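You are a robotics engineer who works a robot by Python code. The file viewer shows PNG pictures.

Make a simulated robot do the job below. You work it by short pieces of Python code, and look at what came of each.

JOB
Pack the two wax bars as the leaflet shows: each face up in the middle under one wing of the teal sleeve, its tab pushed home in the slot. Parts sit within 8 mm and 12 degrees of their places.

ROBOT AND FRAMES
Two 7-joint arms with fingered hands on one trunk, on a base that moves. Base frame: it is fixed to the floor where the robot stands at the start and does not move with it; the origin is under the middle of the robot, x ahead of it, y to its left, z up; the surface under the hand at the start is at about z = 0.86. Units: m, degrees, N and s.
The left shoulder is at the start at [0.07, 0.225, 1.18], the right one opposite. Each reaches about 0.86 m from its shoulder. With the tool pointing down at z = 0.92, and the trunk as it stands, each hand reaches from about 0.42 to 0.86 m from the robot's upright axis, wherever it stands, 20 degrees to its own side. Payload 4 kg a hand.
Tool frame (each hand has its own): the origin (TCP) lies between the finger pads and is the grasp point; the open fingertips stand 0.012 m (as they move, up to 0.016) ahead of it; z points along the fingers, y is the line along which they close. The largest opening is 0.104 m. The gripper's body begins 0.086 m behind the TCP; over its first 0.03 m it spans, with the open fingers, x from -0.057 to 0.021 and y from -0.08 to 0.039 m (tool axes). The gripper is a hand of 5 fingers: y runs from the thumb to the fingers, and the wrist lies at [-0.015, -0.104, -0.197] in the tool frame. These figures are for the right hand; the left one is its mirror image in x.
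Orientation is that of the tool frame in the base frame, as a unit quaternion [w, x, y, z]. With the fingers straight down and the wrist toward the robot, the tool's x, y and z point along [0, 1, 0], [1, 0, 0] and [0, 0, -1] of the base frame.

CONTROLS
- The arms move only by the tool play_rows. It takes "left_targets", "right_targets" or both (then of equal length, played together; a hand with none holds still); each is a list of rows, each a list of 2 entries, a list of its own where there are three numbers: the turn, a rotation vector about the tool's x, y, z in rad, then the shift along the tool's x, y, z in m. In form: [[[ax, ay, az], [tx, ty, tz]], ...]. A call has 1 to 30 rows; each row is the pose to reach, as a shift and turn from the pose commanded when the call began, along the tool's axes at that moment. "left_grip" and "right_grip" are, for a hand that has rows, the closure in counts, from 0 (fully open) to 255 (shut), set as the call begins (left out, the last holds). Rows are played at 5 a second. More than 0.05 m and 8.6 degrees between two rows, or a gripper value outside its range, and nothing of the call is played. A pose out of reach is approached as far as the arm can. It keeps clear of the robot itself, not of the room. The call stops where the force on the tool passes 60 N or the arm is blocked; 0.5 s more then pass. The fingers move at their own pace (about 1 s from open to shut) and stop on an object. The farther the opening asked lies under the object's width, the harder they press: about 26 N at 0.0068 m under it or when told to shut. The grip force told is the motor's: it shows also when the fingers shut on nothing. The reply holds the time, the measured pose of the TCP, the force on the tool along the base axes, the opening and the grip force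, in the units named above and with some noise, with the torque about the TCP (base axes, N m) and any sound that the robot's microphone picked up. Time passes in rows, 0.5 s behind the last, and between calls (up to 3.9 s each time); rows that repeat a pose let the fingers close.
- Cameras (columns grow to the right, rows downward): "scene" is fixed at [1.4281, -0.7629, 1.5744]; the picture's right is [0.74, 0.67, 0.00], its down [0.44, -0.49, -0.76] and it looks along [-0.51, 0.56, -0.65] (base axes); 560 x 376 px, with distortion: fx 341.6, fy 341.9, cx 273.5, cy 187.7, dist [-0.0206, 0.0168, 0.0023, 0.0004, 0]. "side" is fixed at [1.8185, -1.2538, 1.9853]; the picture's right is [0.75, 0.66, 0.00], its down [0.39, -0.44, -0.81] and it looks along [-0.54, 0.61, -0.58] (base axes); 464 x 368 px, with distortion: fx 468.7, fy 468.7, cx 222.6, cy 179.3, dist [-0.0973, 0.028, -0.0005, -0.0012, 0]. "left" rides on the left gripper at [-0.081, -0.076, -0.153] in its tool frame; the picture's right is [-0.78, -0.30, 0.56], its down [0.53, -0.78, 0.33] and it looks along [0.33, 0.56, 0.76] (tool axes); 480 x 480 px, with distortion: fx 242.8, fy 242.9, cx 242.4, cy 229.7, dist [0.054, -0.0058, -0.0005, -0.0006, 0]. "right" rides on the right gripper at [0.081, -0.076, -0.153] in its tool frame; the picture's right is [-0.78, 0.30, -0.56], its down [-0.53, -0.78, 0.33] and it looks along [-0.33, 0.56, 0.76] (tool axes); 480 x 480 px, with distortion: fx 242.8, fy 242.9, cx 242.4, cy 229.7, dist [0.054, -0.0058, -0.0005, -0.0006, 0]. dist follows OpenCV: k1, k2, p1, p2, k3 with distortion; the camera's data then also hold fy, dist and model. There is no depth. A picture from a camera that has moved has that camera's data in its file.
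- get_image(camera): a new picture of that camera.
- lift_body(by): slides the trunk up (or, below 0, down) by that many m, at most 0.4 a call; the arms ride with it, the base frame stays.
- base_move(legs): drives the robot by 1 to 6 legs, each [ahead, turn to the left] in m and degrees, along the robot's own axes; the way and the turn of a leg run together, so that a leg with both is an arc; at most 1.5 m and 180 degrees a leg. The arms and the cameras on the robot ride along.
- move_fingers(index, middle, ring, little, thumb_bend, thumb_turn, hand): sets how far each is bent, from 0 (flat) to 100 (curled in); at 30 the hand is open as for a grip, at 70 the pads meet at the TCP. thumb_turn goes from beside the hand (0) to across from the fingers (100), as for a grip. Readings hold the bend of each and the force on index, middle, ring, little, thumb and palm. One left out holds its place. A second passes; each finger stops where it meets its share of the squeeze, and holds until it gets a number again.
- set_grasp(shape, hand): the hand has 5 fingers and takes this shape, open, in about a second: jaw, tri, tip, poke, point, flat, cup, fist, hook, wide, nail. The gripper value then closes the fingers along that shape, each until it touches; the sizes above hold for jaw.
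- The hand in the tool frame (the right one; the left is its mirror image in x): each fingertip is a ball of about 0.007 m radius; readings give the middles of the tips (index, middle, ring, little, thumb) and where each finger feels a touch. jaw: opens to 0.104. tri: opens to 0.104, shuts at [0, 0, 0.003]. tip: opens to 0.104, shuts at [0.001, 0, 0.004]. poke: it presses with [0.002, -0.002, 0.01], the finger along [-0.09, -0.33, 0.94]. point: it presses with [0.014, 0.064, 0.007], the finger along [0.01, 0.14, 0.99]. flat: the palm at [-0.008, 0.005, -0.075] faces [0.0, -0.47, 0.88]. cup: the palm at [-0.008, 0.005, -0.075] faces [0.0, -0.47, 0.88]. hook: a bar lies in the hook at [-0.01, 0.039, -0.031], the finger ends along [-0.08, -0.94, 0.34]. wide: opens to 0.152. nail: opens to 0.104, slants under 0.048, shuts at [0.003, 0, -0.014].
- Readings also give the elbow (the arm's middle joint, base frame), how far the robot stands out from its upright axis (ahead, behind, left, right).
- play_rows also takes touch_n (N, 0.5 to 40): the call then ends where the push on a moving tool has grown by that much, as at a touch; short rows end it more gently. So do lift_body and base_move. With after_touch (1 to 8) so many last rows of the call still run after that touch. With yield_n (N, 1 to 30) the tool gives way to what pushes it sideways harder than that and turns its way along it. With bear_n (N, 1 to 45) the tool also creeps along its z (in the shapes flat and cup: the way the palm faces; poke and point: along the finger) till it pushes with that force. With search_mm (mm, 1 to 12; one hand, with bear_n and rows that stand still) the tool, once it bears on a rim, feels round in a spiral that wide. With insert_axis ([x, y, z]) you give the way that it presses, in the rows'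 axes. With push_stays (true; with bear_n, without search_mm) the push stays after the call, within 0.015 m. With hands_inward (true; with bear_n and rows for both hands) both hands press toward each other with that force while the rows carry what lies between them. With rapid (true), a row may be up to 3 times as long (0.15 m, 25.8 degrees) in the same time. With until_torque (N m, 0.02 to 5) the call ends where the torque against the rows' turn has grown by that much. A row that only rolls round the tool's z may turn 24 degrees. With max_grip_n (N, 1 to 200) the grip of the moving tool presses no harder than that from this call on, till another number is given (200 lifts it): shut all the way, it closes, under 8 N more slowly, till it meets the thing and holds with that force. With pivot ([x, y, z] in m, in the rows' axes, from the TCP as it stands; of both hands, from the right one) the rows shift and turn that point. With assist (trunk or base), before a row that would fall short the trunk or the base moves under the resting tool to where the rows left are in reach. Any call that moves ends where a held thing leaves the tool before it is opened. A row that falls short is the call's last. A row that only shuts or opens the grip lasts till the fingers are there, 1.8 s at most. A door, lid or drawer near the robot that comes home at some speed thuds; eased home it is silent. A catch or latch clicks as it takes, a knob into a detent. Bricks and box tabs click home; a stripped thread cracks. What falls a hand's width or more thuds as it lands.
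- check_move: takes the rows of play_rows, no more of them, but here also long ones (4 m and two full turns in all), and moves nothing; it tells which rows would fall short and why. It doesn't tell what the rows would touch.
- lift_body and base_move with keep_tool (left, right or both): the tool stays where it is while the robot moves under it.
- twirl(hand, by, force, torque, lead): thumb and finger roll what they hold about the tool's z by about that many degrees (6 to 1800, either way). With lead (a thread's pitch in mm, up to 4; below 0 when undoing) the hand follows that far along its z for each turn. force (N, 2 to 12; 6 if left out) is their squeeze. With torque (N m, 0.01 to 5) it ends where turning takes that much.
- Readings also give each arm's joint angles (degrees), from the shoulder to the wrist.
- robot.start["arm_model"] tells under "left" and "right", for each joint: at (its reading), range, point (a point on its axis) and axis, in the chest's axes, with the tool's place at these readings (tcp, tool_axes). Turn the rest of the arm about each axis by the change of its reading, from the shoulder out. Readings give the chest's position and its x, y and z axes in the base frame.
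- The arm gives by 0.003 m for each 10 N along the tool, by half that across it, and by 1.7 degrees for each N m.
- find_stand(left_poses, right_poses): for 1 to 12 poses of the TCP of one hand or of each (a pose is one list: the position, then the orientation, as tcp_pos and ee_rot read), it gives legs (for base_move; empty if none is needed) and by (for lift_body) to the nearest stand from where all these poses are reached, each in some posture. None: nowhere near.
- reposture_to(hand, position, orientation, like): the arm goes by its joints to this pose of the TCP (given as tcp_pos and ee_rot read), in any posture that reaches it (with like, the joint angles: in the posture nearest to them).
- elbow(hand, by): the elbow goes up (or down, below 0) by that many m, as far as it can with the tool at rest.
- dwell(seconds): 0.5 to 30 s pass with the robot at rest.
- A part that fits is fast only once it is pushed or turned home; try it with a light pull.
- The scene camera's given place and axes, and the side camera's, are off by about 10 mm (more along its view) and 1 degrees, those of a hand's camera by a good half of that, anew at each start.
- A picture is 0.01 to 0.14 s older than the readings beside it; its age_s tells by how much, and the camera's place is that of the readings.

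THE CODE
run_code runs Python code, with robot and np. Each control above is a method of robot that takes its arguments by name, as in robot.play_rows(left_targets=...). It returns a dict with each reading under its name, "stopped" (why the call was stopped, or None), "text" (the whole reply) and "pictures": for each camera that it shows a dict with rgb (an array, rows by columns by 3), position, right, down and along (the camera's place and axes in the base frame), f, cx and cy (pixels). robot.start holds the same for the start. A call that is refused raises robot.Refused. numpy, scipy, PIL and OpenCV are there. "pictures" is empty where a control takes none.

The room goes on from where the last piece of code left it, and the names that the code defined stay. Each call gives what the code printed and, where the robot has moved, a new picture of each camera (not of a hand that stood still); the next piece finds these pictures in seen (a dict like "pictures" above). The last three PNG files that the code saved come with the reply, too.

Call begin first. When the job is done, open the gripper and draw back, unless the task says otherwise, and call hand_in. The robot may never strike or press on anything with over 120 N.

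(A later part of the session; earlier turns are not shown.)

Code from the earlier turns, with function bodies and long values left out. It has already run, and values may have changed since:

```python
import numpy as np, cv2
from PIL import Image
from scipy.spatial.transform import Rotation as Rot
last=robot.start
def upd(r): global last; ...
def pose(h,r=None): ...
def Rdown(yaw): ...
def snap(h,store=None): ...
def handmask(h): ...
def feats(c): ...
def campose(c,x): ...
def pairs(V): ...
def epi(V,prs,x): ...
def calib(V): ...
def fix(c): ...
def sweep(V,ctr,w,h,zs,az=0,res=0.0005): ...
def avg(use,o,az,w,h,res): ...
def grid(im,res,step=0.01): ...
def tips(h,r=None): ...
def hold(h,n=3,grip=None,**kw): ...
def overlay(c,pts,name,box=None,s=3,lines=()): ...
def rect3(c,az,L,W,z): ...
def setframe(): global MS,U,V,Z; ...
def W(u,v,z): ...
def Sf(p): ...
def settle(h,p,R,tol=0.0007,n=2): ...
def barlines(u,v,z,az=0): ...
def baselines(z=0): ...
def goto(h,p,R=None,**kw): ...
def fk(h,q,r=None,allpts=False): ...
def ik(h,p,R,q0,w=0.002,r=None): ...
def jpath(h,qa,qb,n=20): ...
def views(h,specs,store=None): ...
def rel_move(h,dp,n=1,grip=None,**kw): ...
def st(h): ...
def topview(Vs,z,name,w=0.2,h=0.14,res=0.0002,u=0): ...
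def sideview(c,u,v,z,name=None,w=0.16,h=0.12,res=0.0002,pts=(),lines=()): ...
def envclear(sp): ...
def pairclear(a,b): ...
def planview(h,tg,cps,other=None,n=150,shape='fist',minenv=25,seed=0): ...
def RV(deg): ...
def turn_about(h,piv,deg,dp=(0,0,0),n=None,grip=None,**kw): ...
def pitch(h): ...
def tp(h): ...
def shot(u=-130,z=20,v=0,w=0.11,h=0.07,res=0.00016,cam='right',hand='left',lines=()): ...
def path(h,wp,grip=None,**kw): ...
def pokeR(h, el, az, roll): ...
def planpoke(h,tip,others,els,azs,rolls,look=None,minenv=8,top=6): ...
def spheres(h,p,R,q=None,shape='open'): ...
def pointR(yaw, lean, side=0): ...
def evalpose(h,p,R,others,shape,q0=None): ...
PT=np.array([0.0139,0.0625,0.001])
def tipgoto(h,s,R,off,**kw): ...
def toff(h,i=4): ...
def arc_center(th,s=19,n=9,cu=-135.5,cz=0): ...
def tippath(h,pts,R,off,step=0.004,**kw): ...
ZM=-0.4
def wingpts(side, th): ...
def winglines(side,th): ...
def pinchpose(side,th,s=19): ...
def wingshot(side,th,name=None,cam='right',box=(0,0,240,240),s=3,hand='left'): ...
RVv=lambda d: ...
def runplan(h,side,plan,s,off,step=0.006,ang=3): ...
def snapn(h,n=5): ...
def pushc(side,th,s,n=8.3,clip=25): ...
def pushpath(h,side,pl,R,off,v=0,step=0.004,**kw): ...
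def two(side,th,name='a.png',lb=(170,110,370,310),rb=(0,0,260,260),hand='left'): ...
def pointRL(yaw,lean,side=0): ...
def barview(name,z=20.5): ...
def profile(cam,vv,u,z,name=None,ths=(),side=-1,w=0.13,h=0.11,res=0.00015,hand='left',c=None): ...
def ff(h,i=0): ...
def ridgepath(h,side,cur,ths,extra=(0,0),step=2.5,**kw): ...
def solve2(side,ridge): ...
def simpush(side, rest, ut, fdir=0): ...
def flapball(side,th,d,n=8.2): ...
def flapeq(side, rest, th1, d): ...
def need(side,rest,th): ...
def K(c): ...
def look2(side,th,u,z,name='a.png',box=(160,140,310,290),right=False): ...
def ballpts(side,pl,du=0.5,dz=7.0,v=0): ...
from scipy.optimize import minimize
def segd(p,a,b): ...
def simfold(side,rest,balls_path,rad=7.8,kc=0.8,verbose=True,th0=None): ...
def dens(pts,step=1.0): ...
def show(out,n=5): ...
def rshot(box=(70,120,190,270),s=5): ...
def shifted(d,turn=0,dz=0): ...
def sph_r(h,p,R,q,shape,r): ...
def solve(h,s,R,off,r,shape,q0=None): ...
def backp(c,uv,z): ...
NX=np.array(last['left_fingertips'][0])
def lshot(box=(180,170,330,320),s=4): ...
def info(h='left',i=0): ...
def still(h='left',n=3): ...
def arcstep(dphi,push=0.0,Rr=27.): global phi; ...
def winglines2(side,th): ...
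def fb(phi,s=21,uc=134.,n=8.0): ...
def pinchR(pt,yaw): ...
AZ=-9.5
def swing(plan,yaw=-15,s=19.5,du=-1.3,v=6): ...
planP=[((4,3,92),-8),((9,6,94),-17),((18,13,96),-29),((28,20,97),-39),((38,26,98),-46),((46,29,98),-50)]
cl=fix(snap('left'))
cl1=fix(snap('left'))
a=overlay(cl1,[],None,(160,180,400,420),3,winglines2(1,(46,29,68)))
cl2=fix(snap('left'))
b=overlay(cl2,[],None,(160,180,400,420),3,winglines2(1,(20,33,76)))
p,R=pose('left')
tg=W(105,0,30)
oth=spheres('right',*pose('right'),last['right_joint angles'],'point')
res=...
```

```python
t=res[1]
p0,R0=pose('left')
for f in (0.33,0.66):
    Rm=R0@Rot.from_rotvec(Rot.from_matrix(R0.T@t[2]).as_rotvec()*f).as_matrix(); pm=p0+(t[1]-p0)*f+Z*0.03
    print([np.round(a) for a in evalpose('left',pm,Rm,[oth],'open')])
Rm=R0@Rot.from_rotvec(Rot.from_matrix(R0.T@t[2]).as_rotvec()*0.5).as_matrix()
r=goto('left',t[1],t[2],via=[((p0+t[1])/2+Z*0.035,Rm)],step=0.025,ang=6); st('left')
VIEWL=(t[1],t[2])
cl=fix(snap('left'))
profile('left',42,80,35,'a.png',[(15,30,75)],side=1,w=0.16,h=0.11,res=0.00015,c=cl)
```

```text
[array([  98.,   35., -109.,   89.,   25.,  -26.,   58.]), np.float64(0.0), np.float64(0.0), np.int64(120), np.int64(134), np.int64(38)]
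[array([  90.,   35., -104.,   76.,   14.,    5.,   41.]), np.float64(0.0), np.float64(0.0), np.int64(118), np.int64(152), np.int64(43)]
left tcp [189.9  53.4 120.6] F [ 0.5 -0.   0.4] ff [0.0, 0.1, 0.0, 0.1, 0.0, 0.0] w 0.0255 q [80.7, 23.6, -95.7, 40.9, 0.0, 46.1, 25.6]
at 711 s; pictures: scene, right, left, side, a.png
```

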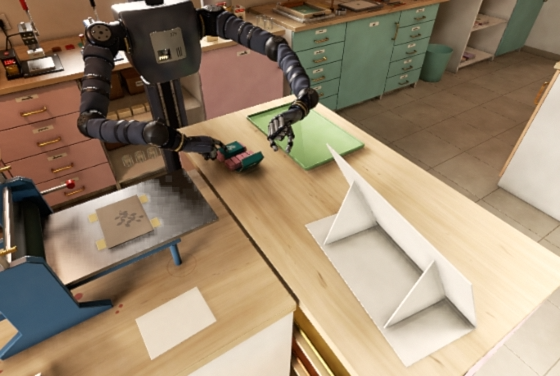

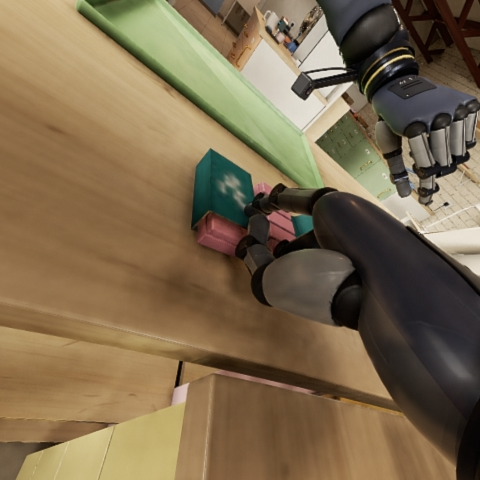

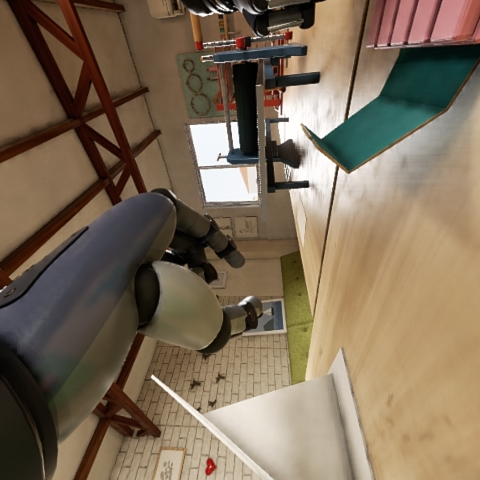

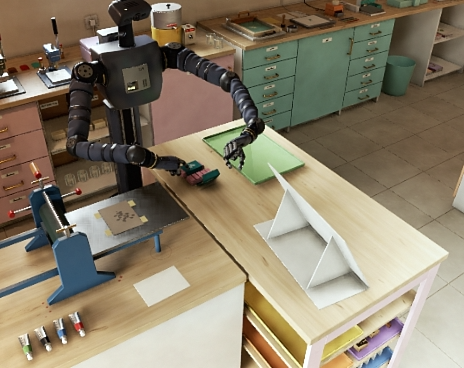

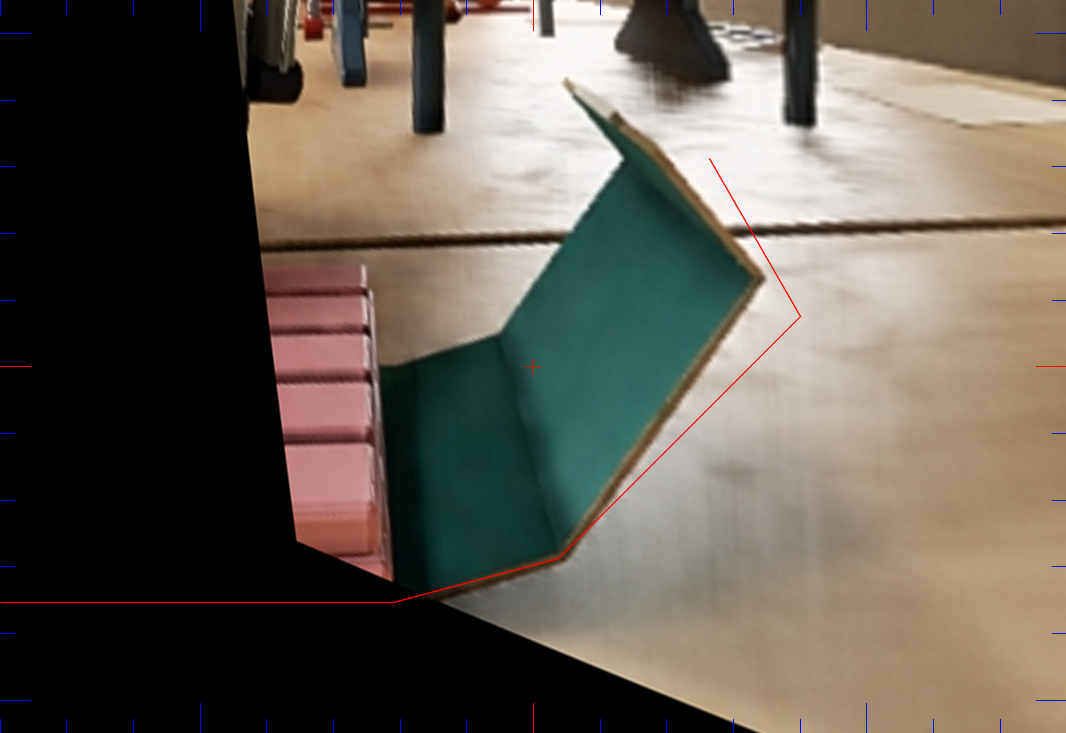

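```python
AL,YY=0.83,19.
def sim2(side,rest,balls_path,rad=7.3,kc=0.8,th0=None,k0=0.05):
    # crease: rest in [AL*th-YY, AL*th+YY]; torque = k0*(th-rest)
    rest=np.array(rest,float); th=rest.copy() if th0 is None else np.array(th0,float); out=[]
    k=k0*1000*np.radians(1)**2
    def E(t,balls):
        d=AL*t-rest; c=np.clip(d,-YY,YY); e=k*((c*d-c*c/2)/AL+(1-AL)*t*t/2).sum()
        q=wingpts(side,t)
        for b in balls:
            dm=min(segd(b,q[i],q[j])[0] for i,j in((0,1),(1,2),(2,4)))
            e+=0.5*kc*max(0,rad-dm)**2
        e+=2*(np.minimum(q[1:3,1]-ZM,0)**2).sum()
        return e
    for balls in balls_path:
        th=minimize(E,th,args=(balls,),method='L-BFGS-B',bounds=[(x-6,x+6) for x in th],options=dict(ftol=1e-13,gtol=1e-9)).x
        d=AL*th-rest; rest=rest+d-np.clip(d,-YY,YY); q=wingpts(side,th)
        Fs=[kc*max(0,rad-min(segd(b,q[i],q[j])[0] for i,j in((0,1),(1,2),(2,4)))) for b in balls]
        out.append((balls[0].copy(),th.copy(),rest.copy(),Fs+[segd(balls[0],q[2],q[4])[1]*27.4],q))
    return out
for P in ([(113,72),(108,63),(112,52),(119,42),(124,32),(126,24),(126,20)],[(116,68),(112,58),(119,48),(126,38),(129,28),(128,20),(126,18.5)]):
    show(sim2(1,(17.5,37,74.5),[[p] for p in dens(P)]),4); print()
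```

```text
[113.  72.] th [18. 37. 75.] rest [18. 37. 74.] F [ 0.   17.99] ridge [113.3  49.1] tip [96.1 70.4]
[111.   68.4] th [18. 37. 75.] rest [18. 37. 74.] F [ 0.   16.45] ridge [113.3  49.1] tip [96.1 70.4]
[109.   64.8] th [18. 38. 75.] rest [18. 37. 74.] F [ 0.03 13.18] ridge [112.1  50.1] tip [94.2 70.8]
[108.7  61. ] th [19. 44. 76.] rest [18. 37. 74.] F [0.36 3.65] ridge [106.9  53.5] tip [86.4 71.6]
[110.2  57. ] th [24. 42. 75.] rest [18. 37. 74.] F [0.1 0. ] ridge [103.   57.1] tip [81.7 74.4]
[111.6  53. ] th [23. 41. 75.] rest [18. 37. 74.] F [0.07 0.  ] ridge [105.   55.8] tip [84.4 73.9]
[113.8  49.5] th [21. 40. 75.] rest [18. 37. 74.] F [0.05 0.  ] ridge [107.8  53.8] tip [88.3 73. ]
[116.1  46.2] th [19. 38. 75.] rest [18. 37. 74.] F [0.02 0.  ] ridge [110.8  51.4] tip [92.4 71.7]
[118.4  42.8] th [18. 37. 75.] rest [18. 37. 74.] F [0. 0.] ridge [113.3  49.1] tip [96.1 70.4]
[120.4  39.3] th [18. 37. 75.] rest [18. 37. 74.] F [0. 0.] ridge [113.3  49.1] tip [96.1 70.4]
[122.2  35.6] th [18. 37. 75.] rest [18. 37. 74.] F [0. 0.] ridge [113.3  49.1] tip [96.1 70.4]
[124.  32.] th [18. 37. 75.] rest [18. 37. 74.] F [0. 0.] ridge [113.3  49.1] tip [96.1 70.4]
[125.  28.] th [18. 37. 75.] rest [18. 37. 74.] F [0. 0.] ridge [113.3  49.1] tip [96.1 70.4]
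[126.  24.] th [18. 37. 75.] rest [18. 37. 74.] F [0. 0.] ridge [113.3  49.1] tip [96.1 70.4]
[126.  20.] th [18. 37. 75.] rest [18. 37. 74.] F [0. 0.] ridge [113.3  49.1] tip [96.1 70.4]
[126.  20.] th [18. 37. 75.] rest [18. 37. 74.] F [0. 0.] ridge [113.3  49.1] tip [96.1 70.4]

[116.  68.] th [18. 37. 75.] rest [18. 37. 74.] F [ 0. 13.] ridge [113.3  49.1] tip [96.1 70.4]
[114.4  64. ] th [18. 37. 75.] rest [18. 37. 74.] F [ 0.   10.89] ridge [113.3  49.1] tip [96.1 70.4]
[112.8  60. ] th [18. 38. 75.] rest [18. 37. 74.] F [0.07 6.3 ] ridge [111.6  50.5] tip [93.4 71. ]
[113.2  56.3] th [22. 41. 75.] rest [18. 37. 74.] F [0.09 0.  ] ridge [106.1  54.9] tip [85.9 73.4]
[115.5  53. ] th [21. 40. 75.] rest [18. 37. 74.] F [0.05 0.  ] ridge [108.3  53.4] tip [88.9 72.8]
[117.8  49.7] th [19. 38. 75.] rest [18. 37. 74.] F [0.02 0.  ] ridge [110.8  51.4] tip [92.4 71.7]
[120.2  46.3] th [18. 37. 75.] rest [18. 37. 74.] F [0. 0.] ridge [113.3  49.1] tip [96.1 70.4]
[122.5  43. ] th [18. 37. 75.] rest [18. 37. 74.] F [0. 0.] ridge [113.3  49.1] tip [96.1 70.4]
[124.8  39.7] th [18. 37. 75.] rest [18. 37. 74.] F [0. 0.] ridge [113.3  49.1] tip [96.1 70.4]
[126.6  36. ] th [18. 37. 75.] rest [18. 37. 74.] F [0. 0.] ridge [113.3  49.1] tip [96.1 70.4]
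[127.8  32. ] th [18. 37. 75.] rest [18. 37. 74.] F [0. 0.] ridge [113.3  49.1] tip [96.1 70.4]
[129.  28.] th [18. 37. 75.] rest [18. 37. 74.] F [0. 0.] ridge [113.3  49.1] tip [96.1 70.4]
[128.5  24. ] th [18. 37. 75.] rest [18. 37. 74.] F [0. 0.] ridge [113.3  49.1] tip [96.1 70.4]
[128.  20.] th [18. 37. 75.] rest [18. 37. 74.] F [0. 0.] ridge [113.3  49.1] tip [96.1 70.4]
[126.   18.5] th [18. 37. 75.] rest [18. 37. 74.] F [0. 0.] ridge [113.3  49.1] tip [96.1 70.4]
at 711 s; pictures: none, as the robot has not moved
```

```python
r=rel_move('right',(0,-3,8),3); r=rel_move('right',(0,0,25),2)
Rh=pointR(60,10)
othL=[spheres('left',*pose('left'),last['left_joint angles'],'open')]
print([np.round(a) for a in evalpose('right',W(80,-28,60)-Rh@PT,Rh,othL,'point')])
r=tipgoto('right',(78,-28,58),Rh,PT,step=0.02)
r=tippath('right',[(82,-28,40),(86,-28,31)],Rh,PT,step=0.006); info('right')
a=profile('left',42,90,35,None,[(17,37,75)],side=1,w=0.12,h=0.11,res=0.0002)
r=tippath('right',[(91,-28,26),(97,-28,19),(102,-28,12),(104,-28,9)],Rh,PT,step=0.003); info('right')
r=hold('right',8,bear_n=11,push_stays=True); info('right')
b=profile('left',42,90,35,None,[(0,0,75)],side=1,w=0.12,h=0.11,res=0.0002)
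Image.fromarray(np.hstack([a,b])).save('a.png')
```

```text
[array([ 59.,  22., -46.,  67.,  78., -66., -38.]), np.float64(0.0), np.float64(0.0), np.int64(66), np.int64(83), np.int64(45)]
 tip [ 85.5 -29.7  33. ] F [-0.7  0.1 -0.3] ff [0.1, 0.0] 0.1 
 tip [104.6 -27.    9.5] F [ 0.8 -0.8 -0.4] ff [0.7, 0.1] 0.0    contact [104.7 -27.5   2.6] rel tip [ 0.1 -0.5 -6.9]
 tip [108.5 -23.3   5.8] F [-2.5 -4.2 10.4] ff [10.1, 0.0] 0.1    contact [109.1 -23.5   2.8] rel tip [ 0.6 -0.1 -3. ]
at 720 s; pictures: scene, right, side, a.png
```

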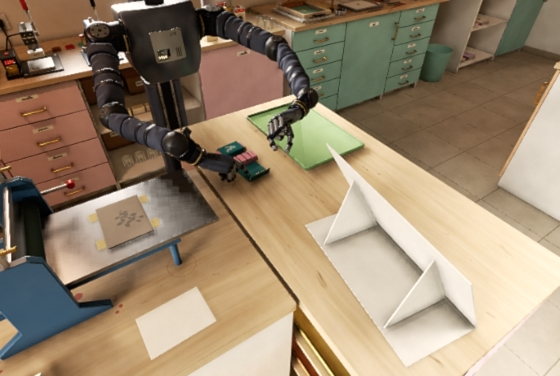

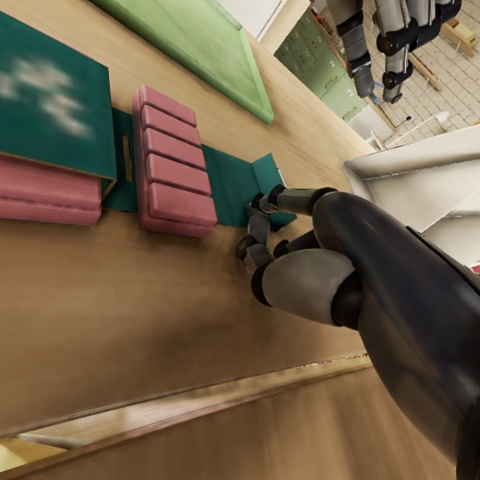

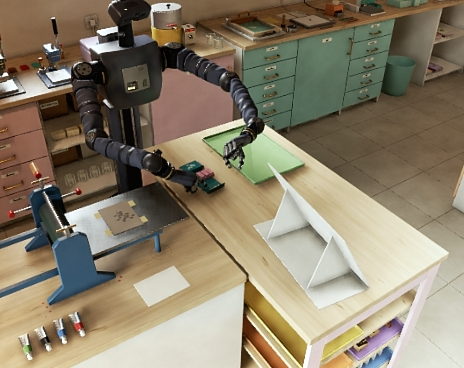

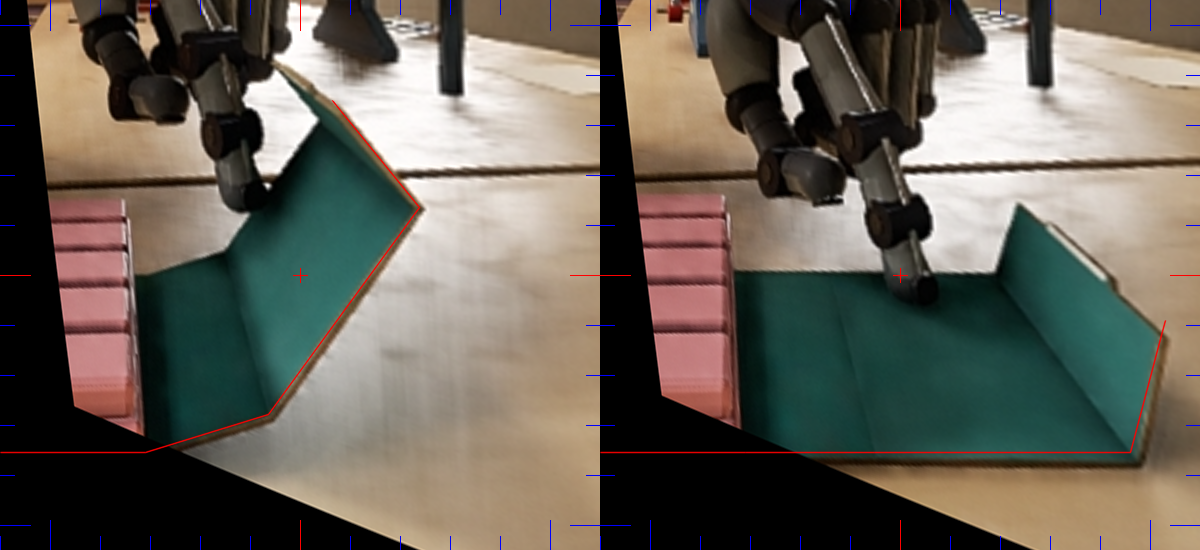

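```python
r=hold('left',1,max_grip_n=200)
r=upd(robot.set_grasp(shape='nail',hand='left')); r=hold('left',6,grip=120); print(last['left_fingertips'])
Rn=RV(10)@Rdown(AZ-4)
oth=spheres('right',*pose('right'),last['right_joint angles'],'point')
p0,R0=pose('left'); p1=W(160,70,60)-Rn@NX; via=[]
for f in (0.33,0.66):
    Rm=R0@Rot.from_rotvec(Rot.from_matrix(R0.T@Rn).as_rotvec()*f).as_matrix(); pm=p0+(p1-p0)*f+Z*0.035+V*0.02; via.append((pm,Rm))
    print([np.round(a) for a in evalpose('left',pm,Rm,[oth],'open')])
r=goto('left',p1,Rn,via=via,step=0.025,ang=6); st('left')
cl=fix(snap('left')); cr=fix(snap('right')); print(Sf(cl['position']).round(),Sf(cr['position']).round())
a=grid(avg([cr],W(70,0,0),AZ,0.2,0.13,0.00025),0.00025); b=grid(avg([cl],W(70,0,0),AZ,0.2,0.13,0.00025),0.00025)
Image.fromarray(np.hstack([a,b])).save('t.png')
```

```text
[[-0.0004, 0.0346, -0.0073], [0.0093, -0.0029, -0.0467], [0.025, -0.0076, -0.0547], [0.0364, -0.0084, -0.0621], [-0.0003, -0.0349, -0.0101]]
[array([ 100.,   31., -121.,   73.,   20.,    4.,   52.]), np.float64(0.0), np.float64(0.0), np.int64(94), np.int64(117), np.int64(26)]
[array([  95.,   29., -104.,   75.,   64.,  -37.,   30.]), np.float64(0.0), np.float64(0.0), np.int64(94), np.int64(122), np.int64(43)]
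left tcp [123.3  71.7  56.2] F [ 0.2  0.4 -0.6] ff [0.0, 0.1, 0.0, 0.1, 0.1, 0.0] w 0.0553 q [99.4, 11.9, -121.0, 54.2, 96.3, -52.0, 45.8]
[ 72.  -7. 222.] [ -33. -128.  125.]
at 730 s; pictures: scene, right, left, side, t.png
```

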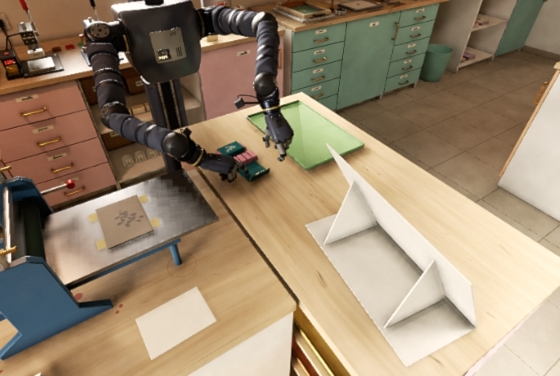

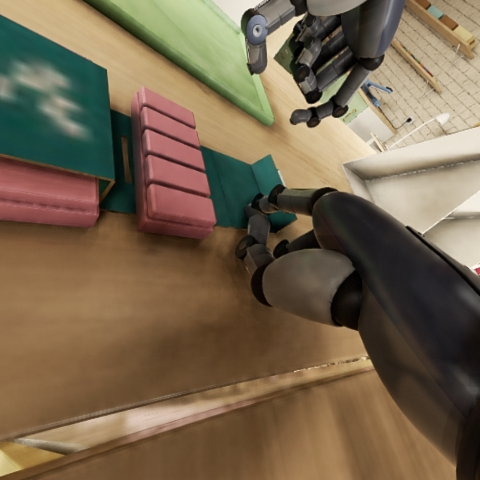

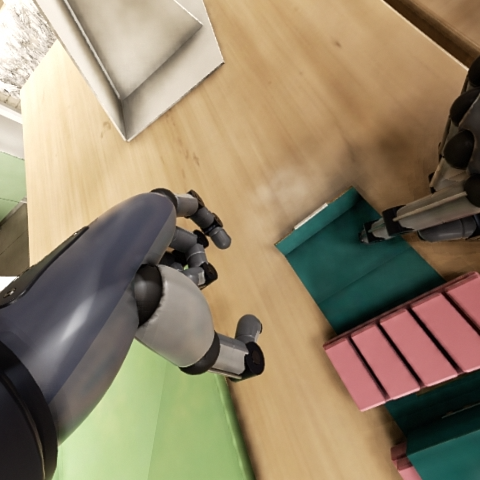

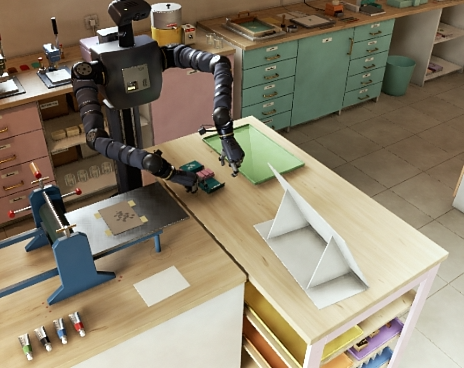

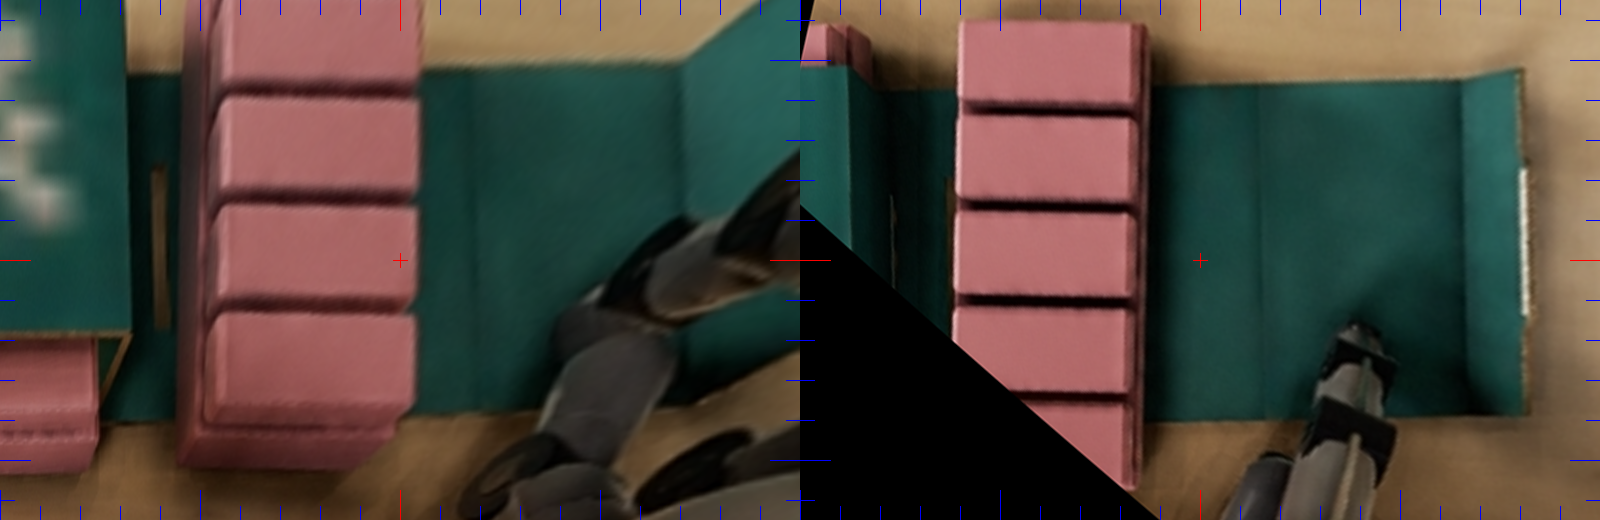

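```python
O=W(2.0,2.0,0); AZ=-8.5; setframe(); RS=Rdown(AZ); print(Sf(tips('right')[0]).round(1))
Rn=RV(10)@Rdown(AZ-4)
r=tippath('left',[(162,20,50),(160,4,30),(153,4,20)],Rn,NX,step=0.012); info()
pts=[(a,4,c) for a,b,c in [fb(p,20.5) for p in (80,90,100,110,118)]]+[(128.5,4,21.6)]
r=tippath('left',pts,Rn,NX,step=0.002); info(); crA=fix(snap('right')); ims=[lshot()]
r=tippath('left',pts[::-1][1:]+[(156,6,24),(165,20,45),(160,70,60)],Rn,NX,step=0.005); info()
cl=fix(snap('left')); cr=fix(snap('right')); print(Sf(cl['position']).round(),Sf(cr['position']).round())
a=grid(avg([cr],W(70,0,0),AZ,0.2,0.13,0.00025),0.00025); b=grid(avg([cl],W(70,0,0),AZ,0.2,0.13,0.00025),0.00025)
Image.fromarray(np.hstack([a,b])).save('t.png')
a=[overlay(crA,[],None,(220,140,295,240),8,winglines2(1,(0,0,125))),overlay(cr,[],None,(220,140,295,240),8,winglines2(1,(0,0,90))),overlay(cl,[],None,(265,180,365,280),8,winglines2(1,(0,0,90)))]
Image.fromarray(np.hstack(a)).save('r.png')
```

```text
[104.6 -26.2   5.8]
 tip [154.1   3.7  20. ] F [ 0.5 -0.9  0.4] ff [0.1, 0.0] 0.0 
 tip [129.1   4.5  22.4] F [ 1.2 -1.   0.4] ff [2.3, 0.0] 0.0    contact [126.5   0.6  13.5] rel tip [-2.6 -3.8 -8.9]
 tip [156.6  68.7  59.1] F [-0.3  0.4  0.3] ff [0.0, 0.1] 0.0 
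[ 71.  -8. 220.] [ -37. -129.  125.]
at 740 s; pictures: scene, left, side, t.png, r.png
```

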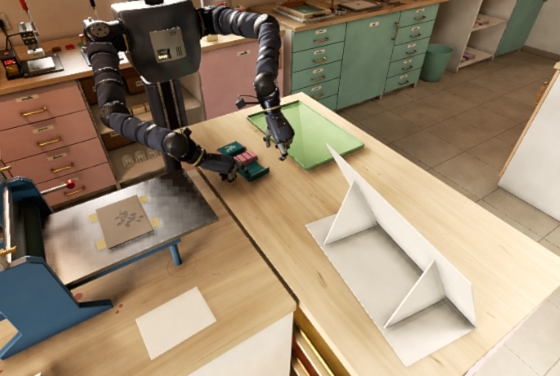

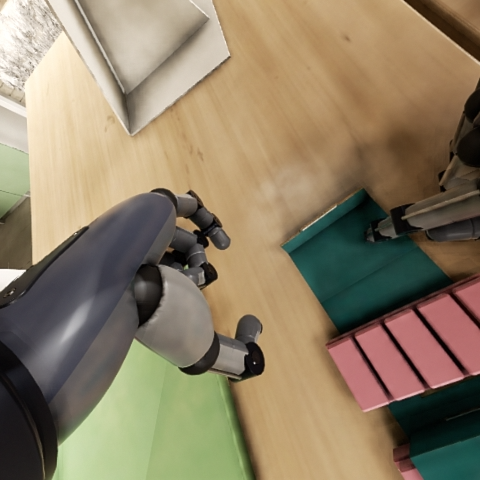

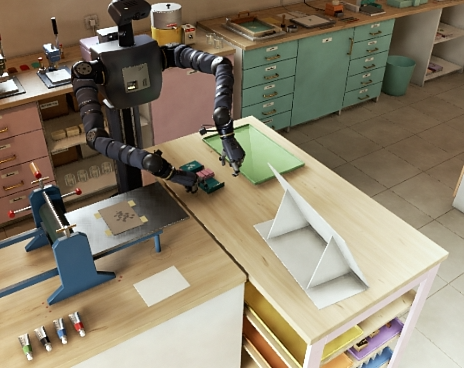

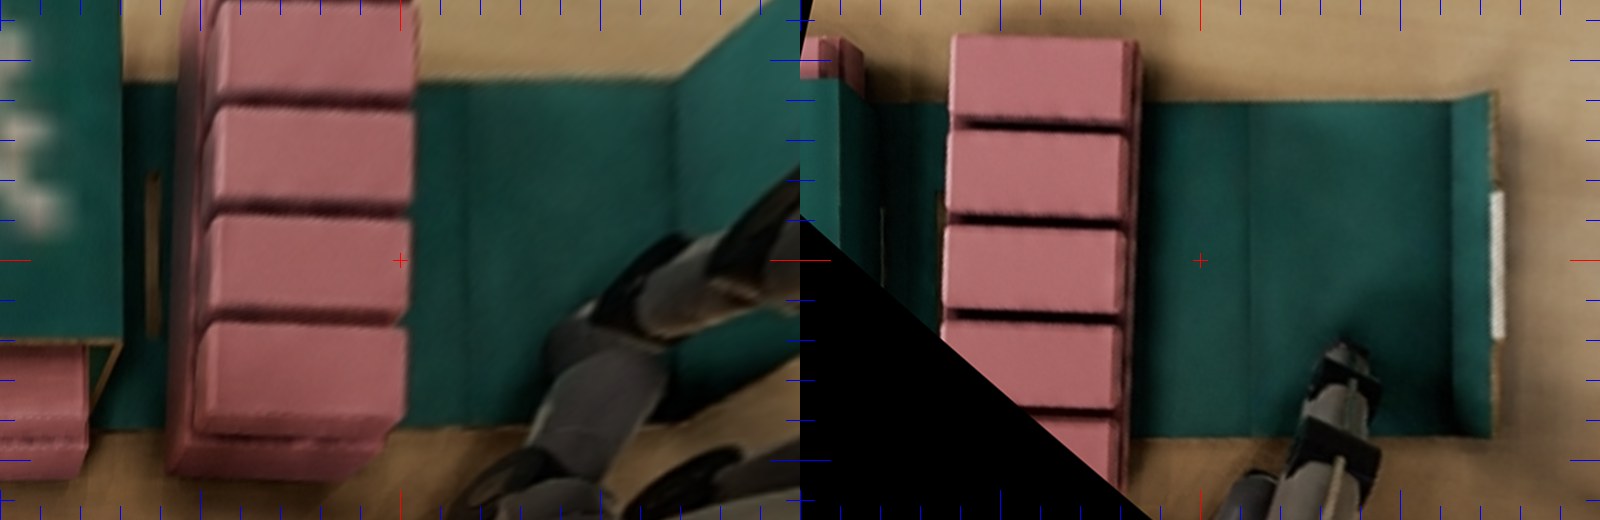

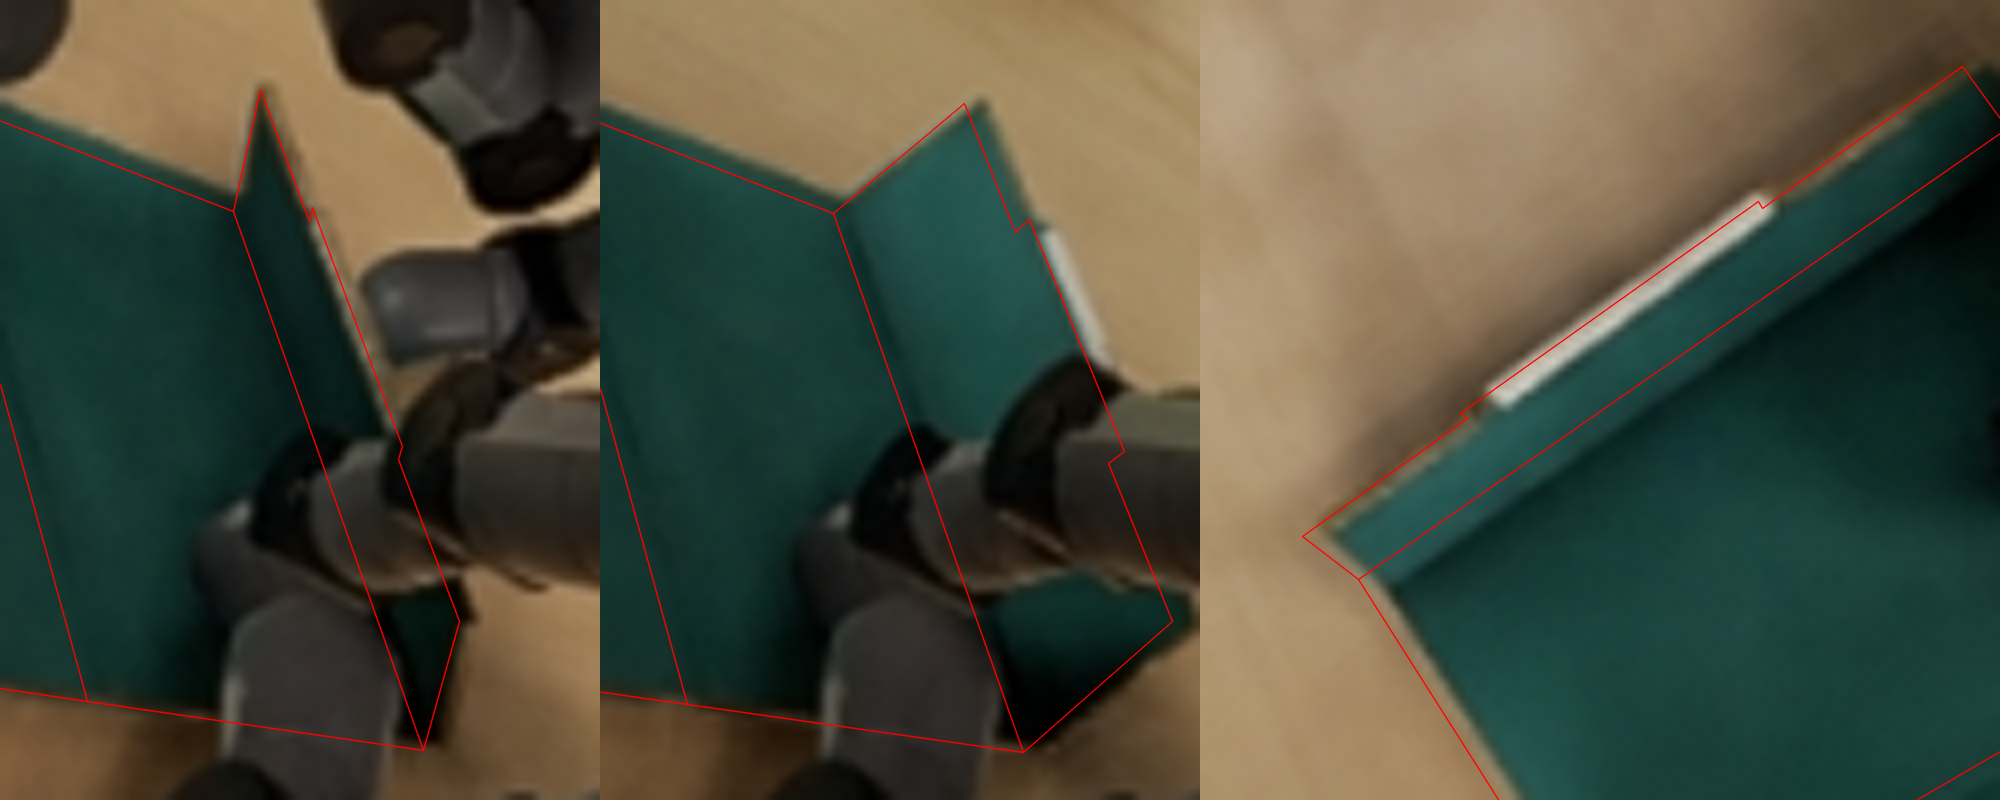

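```python
r=tippath('left',[(162,20,50),(158,4,30),(150,4,20)],Rn,NX,step=0.012); info()
pts=[(a,4,c) for a,b,c in [fb(p,20.5) for p in (90,100,110,118)]]+[(128.5,4,21.6),(127.1,4,20.5)]
r=tippath('left',pts,Rn,NX,step=0.002); info(); crA=fix(snap('right')); ims=[lshot()]
r=tippath('left',pts[::-1][1:]+[(152,6,24),(165,20,45),(160,70,60)],Rn,NX,step=0.005); info()
cl=fix(snap('left')); cr=fix(snap('right')); print(Sf(cl['position']).round(),Sf(cr['position']).round())
a=grid(avg([cr],W(70,0,0),AZ,0.2,0.13,0.00025),0.00025); b=grid(avg([cl],W(70,0,0),AZ,0.2,0.13,0.00025),0.00025)
Image.fromarray(np.hstack([a,b])).save('t.png')
a=[overlay(crA,[],None,(220,140,295,240),8,winglines2(1,(0,0,125))),overlay(cr,[],None,(220,140,295,240),8,winglines2(1,(0,0,90))),overlay(cl,[],None,(265,180,365,280),8,winglines2(1,(0,0,90)))]
Image.fromarray(np.hstack(a)).save('r.png')
```

```text
tip [150.4   6.2  19.8] F [0.6 0.2 0.2] ff [0.0, 0.0] 0.0 
 tip [124.8   0.8  21. ] F [ 1.6 -0.2  1.9] ff [2.5, 0.0] 0.0    contact [122.4  -2.   12.6] rel tip [-2.4 -2.7 -8.4]
 tip [160.1  71.8  60.3] F [-0.7 -0.2  0.2] ff [0.1, 0.0] 0.0 
[ 74.  -5. 220.] [ -37. -129.  125.]
at 752 s; pictures: scene, right, left, side, t.png, r.png
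```

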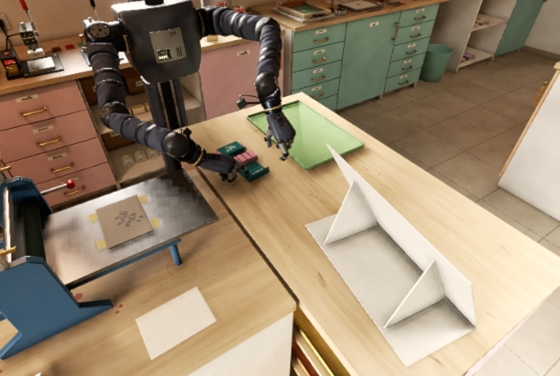

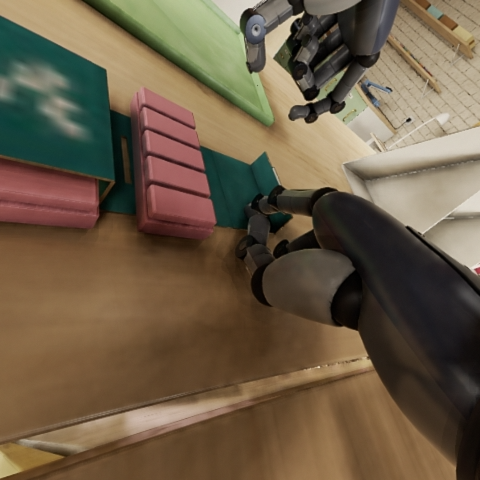

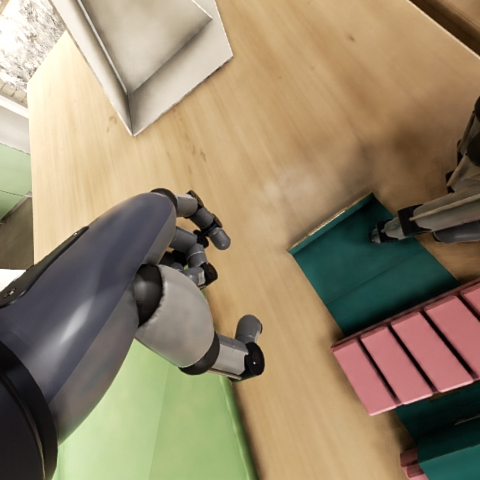

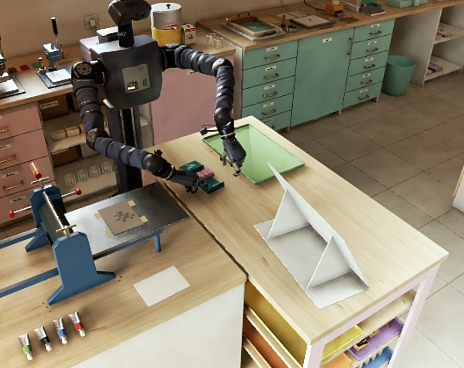

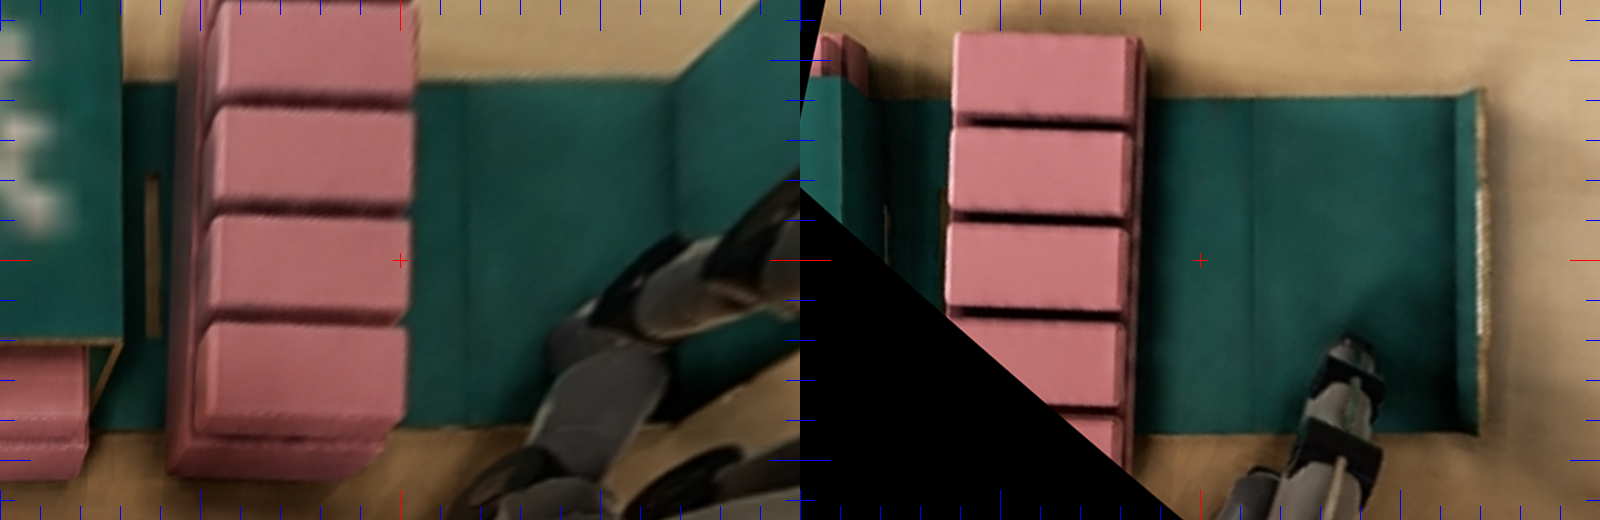

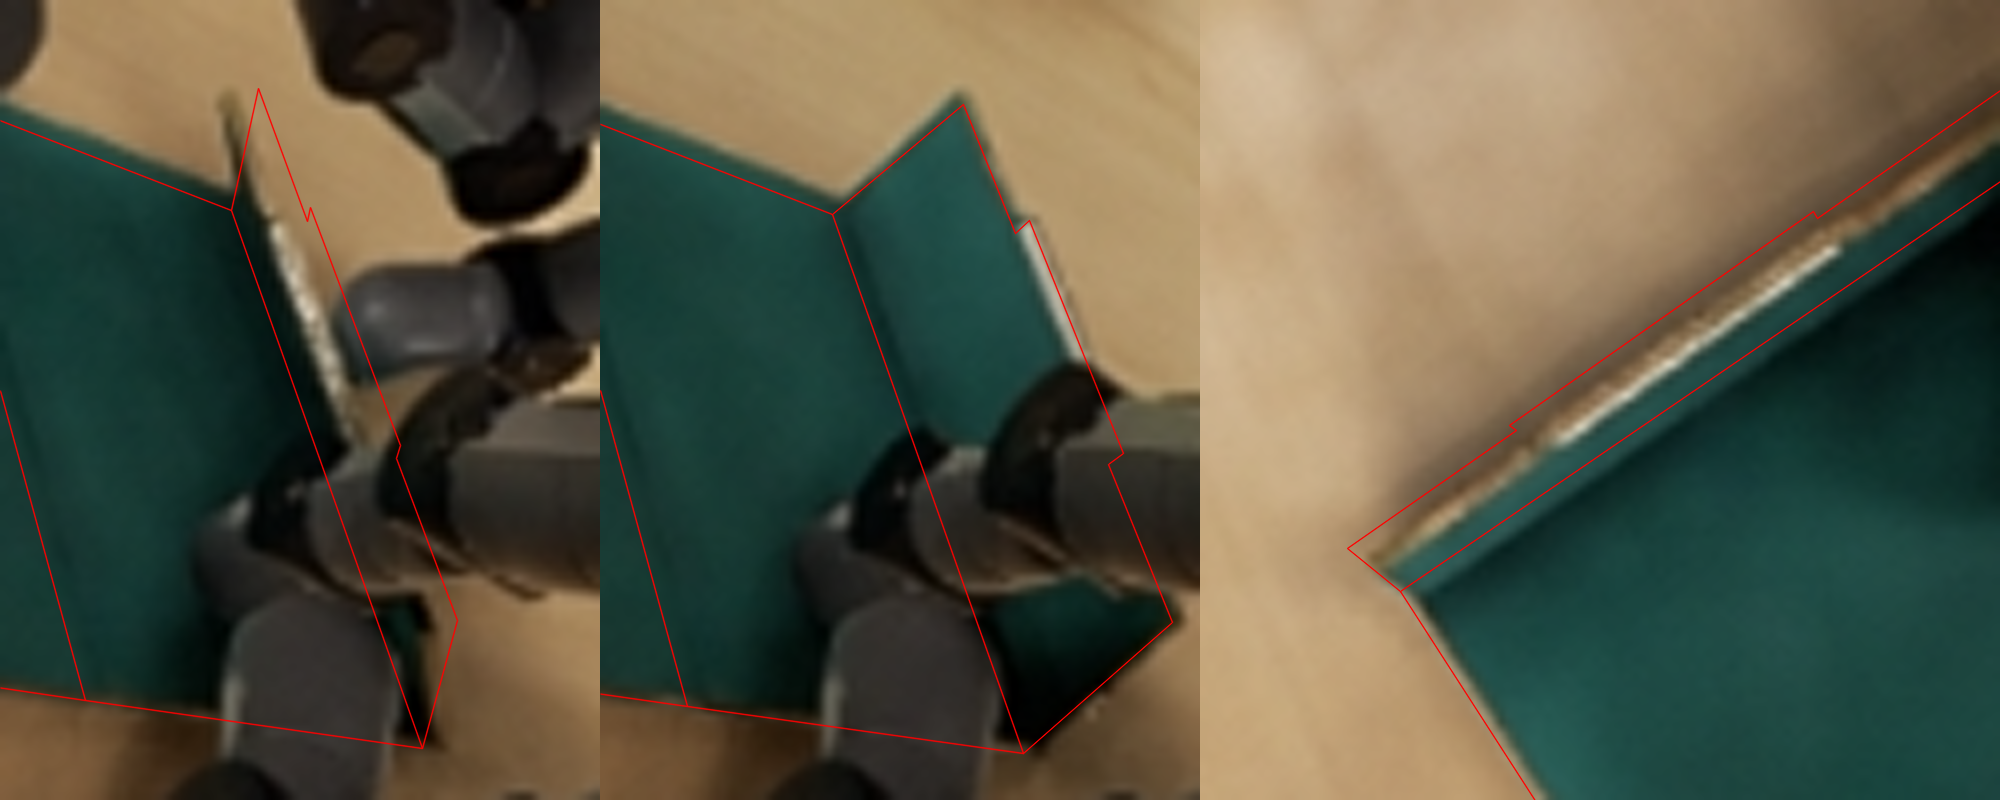

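```python
def flapangle(n=3,show=None):
    Vs=[fix(snap('left')) for i in range(n)]; cp=Sf(Vs[0]['position'])
    im=avg(Vs,W(135,0,0),AZ,0.04,0.1,0.0001)
    if show: Image.fromarray(grid(im,0.0001)).save(show)
    return im,cp
r=upd(robot.set_grasp(shape='tip',hand='left')); r=hold('left',5,grip=185)
THT=np.array(last['left_fingertips'][4]); print(last['left_fingertips'])
Rp0=pinchR(0,-6)
r=tippath('left',[(120,40,60),(120,12,45),(121,10,21)],Rp0,THT,step=0.012); info('left',4)
r=tippath('left',[(128.6,10,21)],Rp0,THT,step=0.0015); info('left',4); crA=fix(snap('right'))
r=tippath('left',[(121,10,21),(121,12,45),(115,40,60)],Rp0,THT,step=0.008)
r=tipgoto('left',(160,70,60),Rn,NX,step=0.02)
cl=fix(snap('left')); cr=fix(snap('right')); print(Sf(cl['position']).round(),Sf(cr['position']).round())
a=grid(avg([cr],W(70,0,0),AZ,0.2,0.13,0.00025),0.00025); b=grid(avg([cl],W(70,0,0),AZ,0.2,0.13,0.00025),0.00025)
Image.fromarray(np.hstack([a,b])).save('t.png')
a=[overlay(crA,[],None,(220,140,295,240),8,winglines2(1,(0,0,90))),overlay(cr,[],None,(220,140,295,240),8,winglines2(1,(0,0,90))),overlay(cl,[],None,(265,180,365,280),8,winglines2(1,(0,0,90)))]
Image.fromarray(np.hstack(a)).save('r.png')
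```

```text
[[-0.0008, 0.021, 0.0034], [0.0093, -0.0029, -0.0467], [0.0246, -0.0071, -0.0561], [0.0364, -0.0084, -0.0621], [0.0004, -0.0223, 0.003]]
 tip [119.3  11.1  20. ] F [-0.1 -0.5  0.4] ff [0.0, 0.0] 0.0 
 tip [129.9  10.2  23.3] F [-0.   0.2  0. ] ff [0.0, 0.0] 0.3 
[ 70.  -8. 222.] [ -37. -130.  124.]
at 763 s; pictures: scene, left, side, t.png, r.png
```

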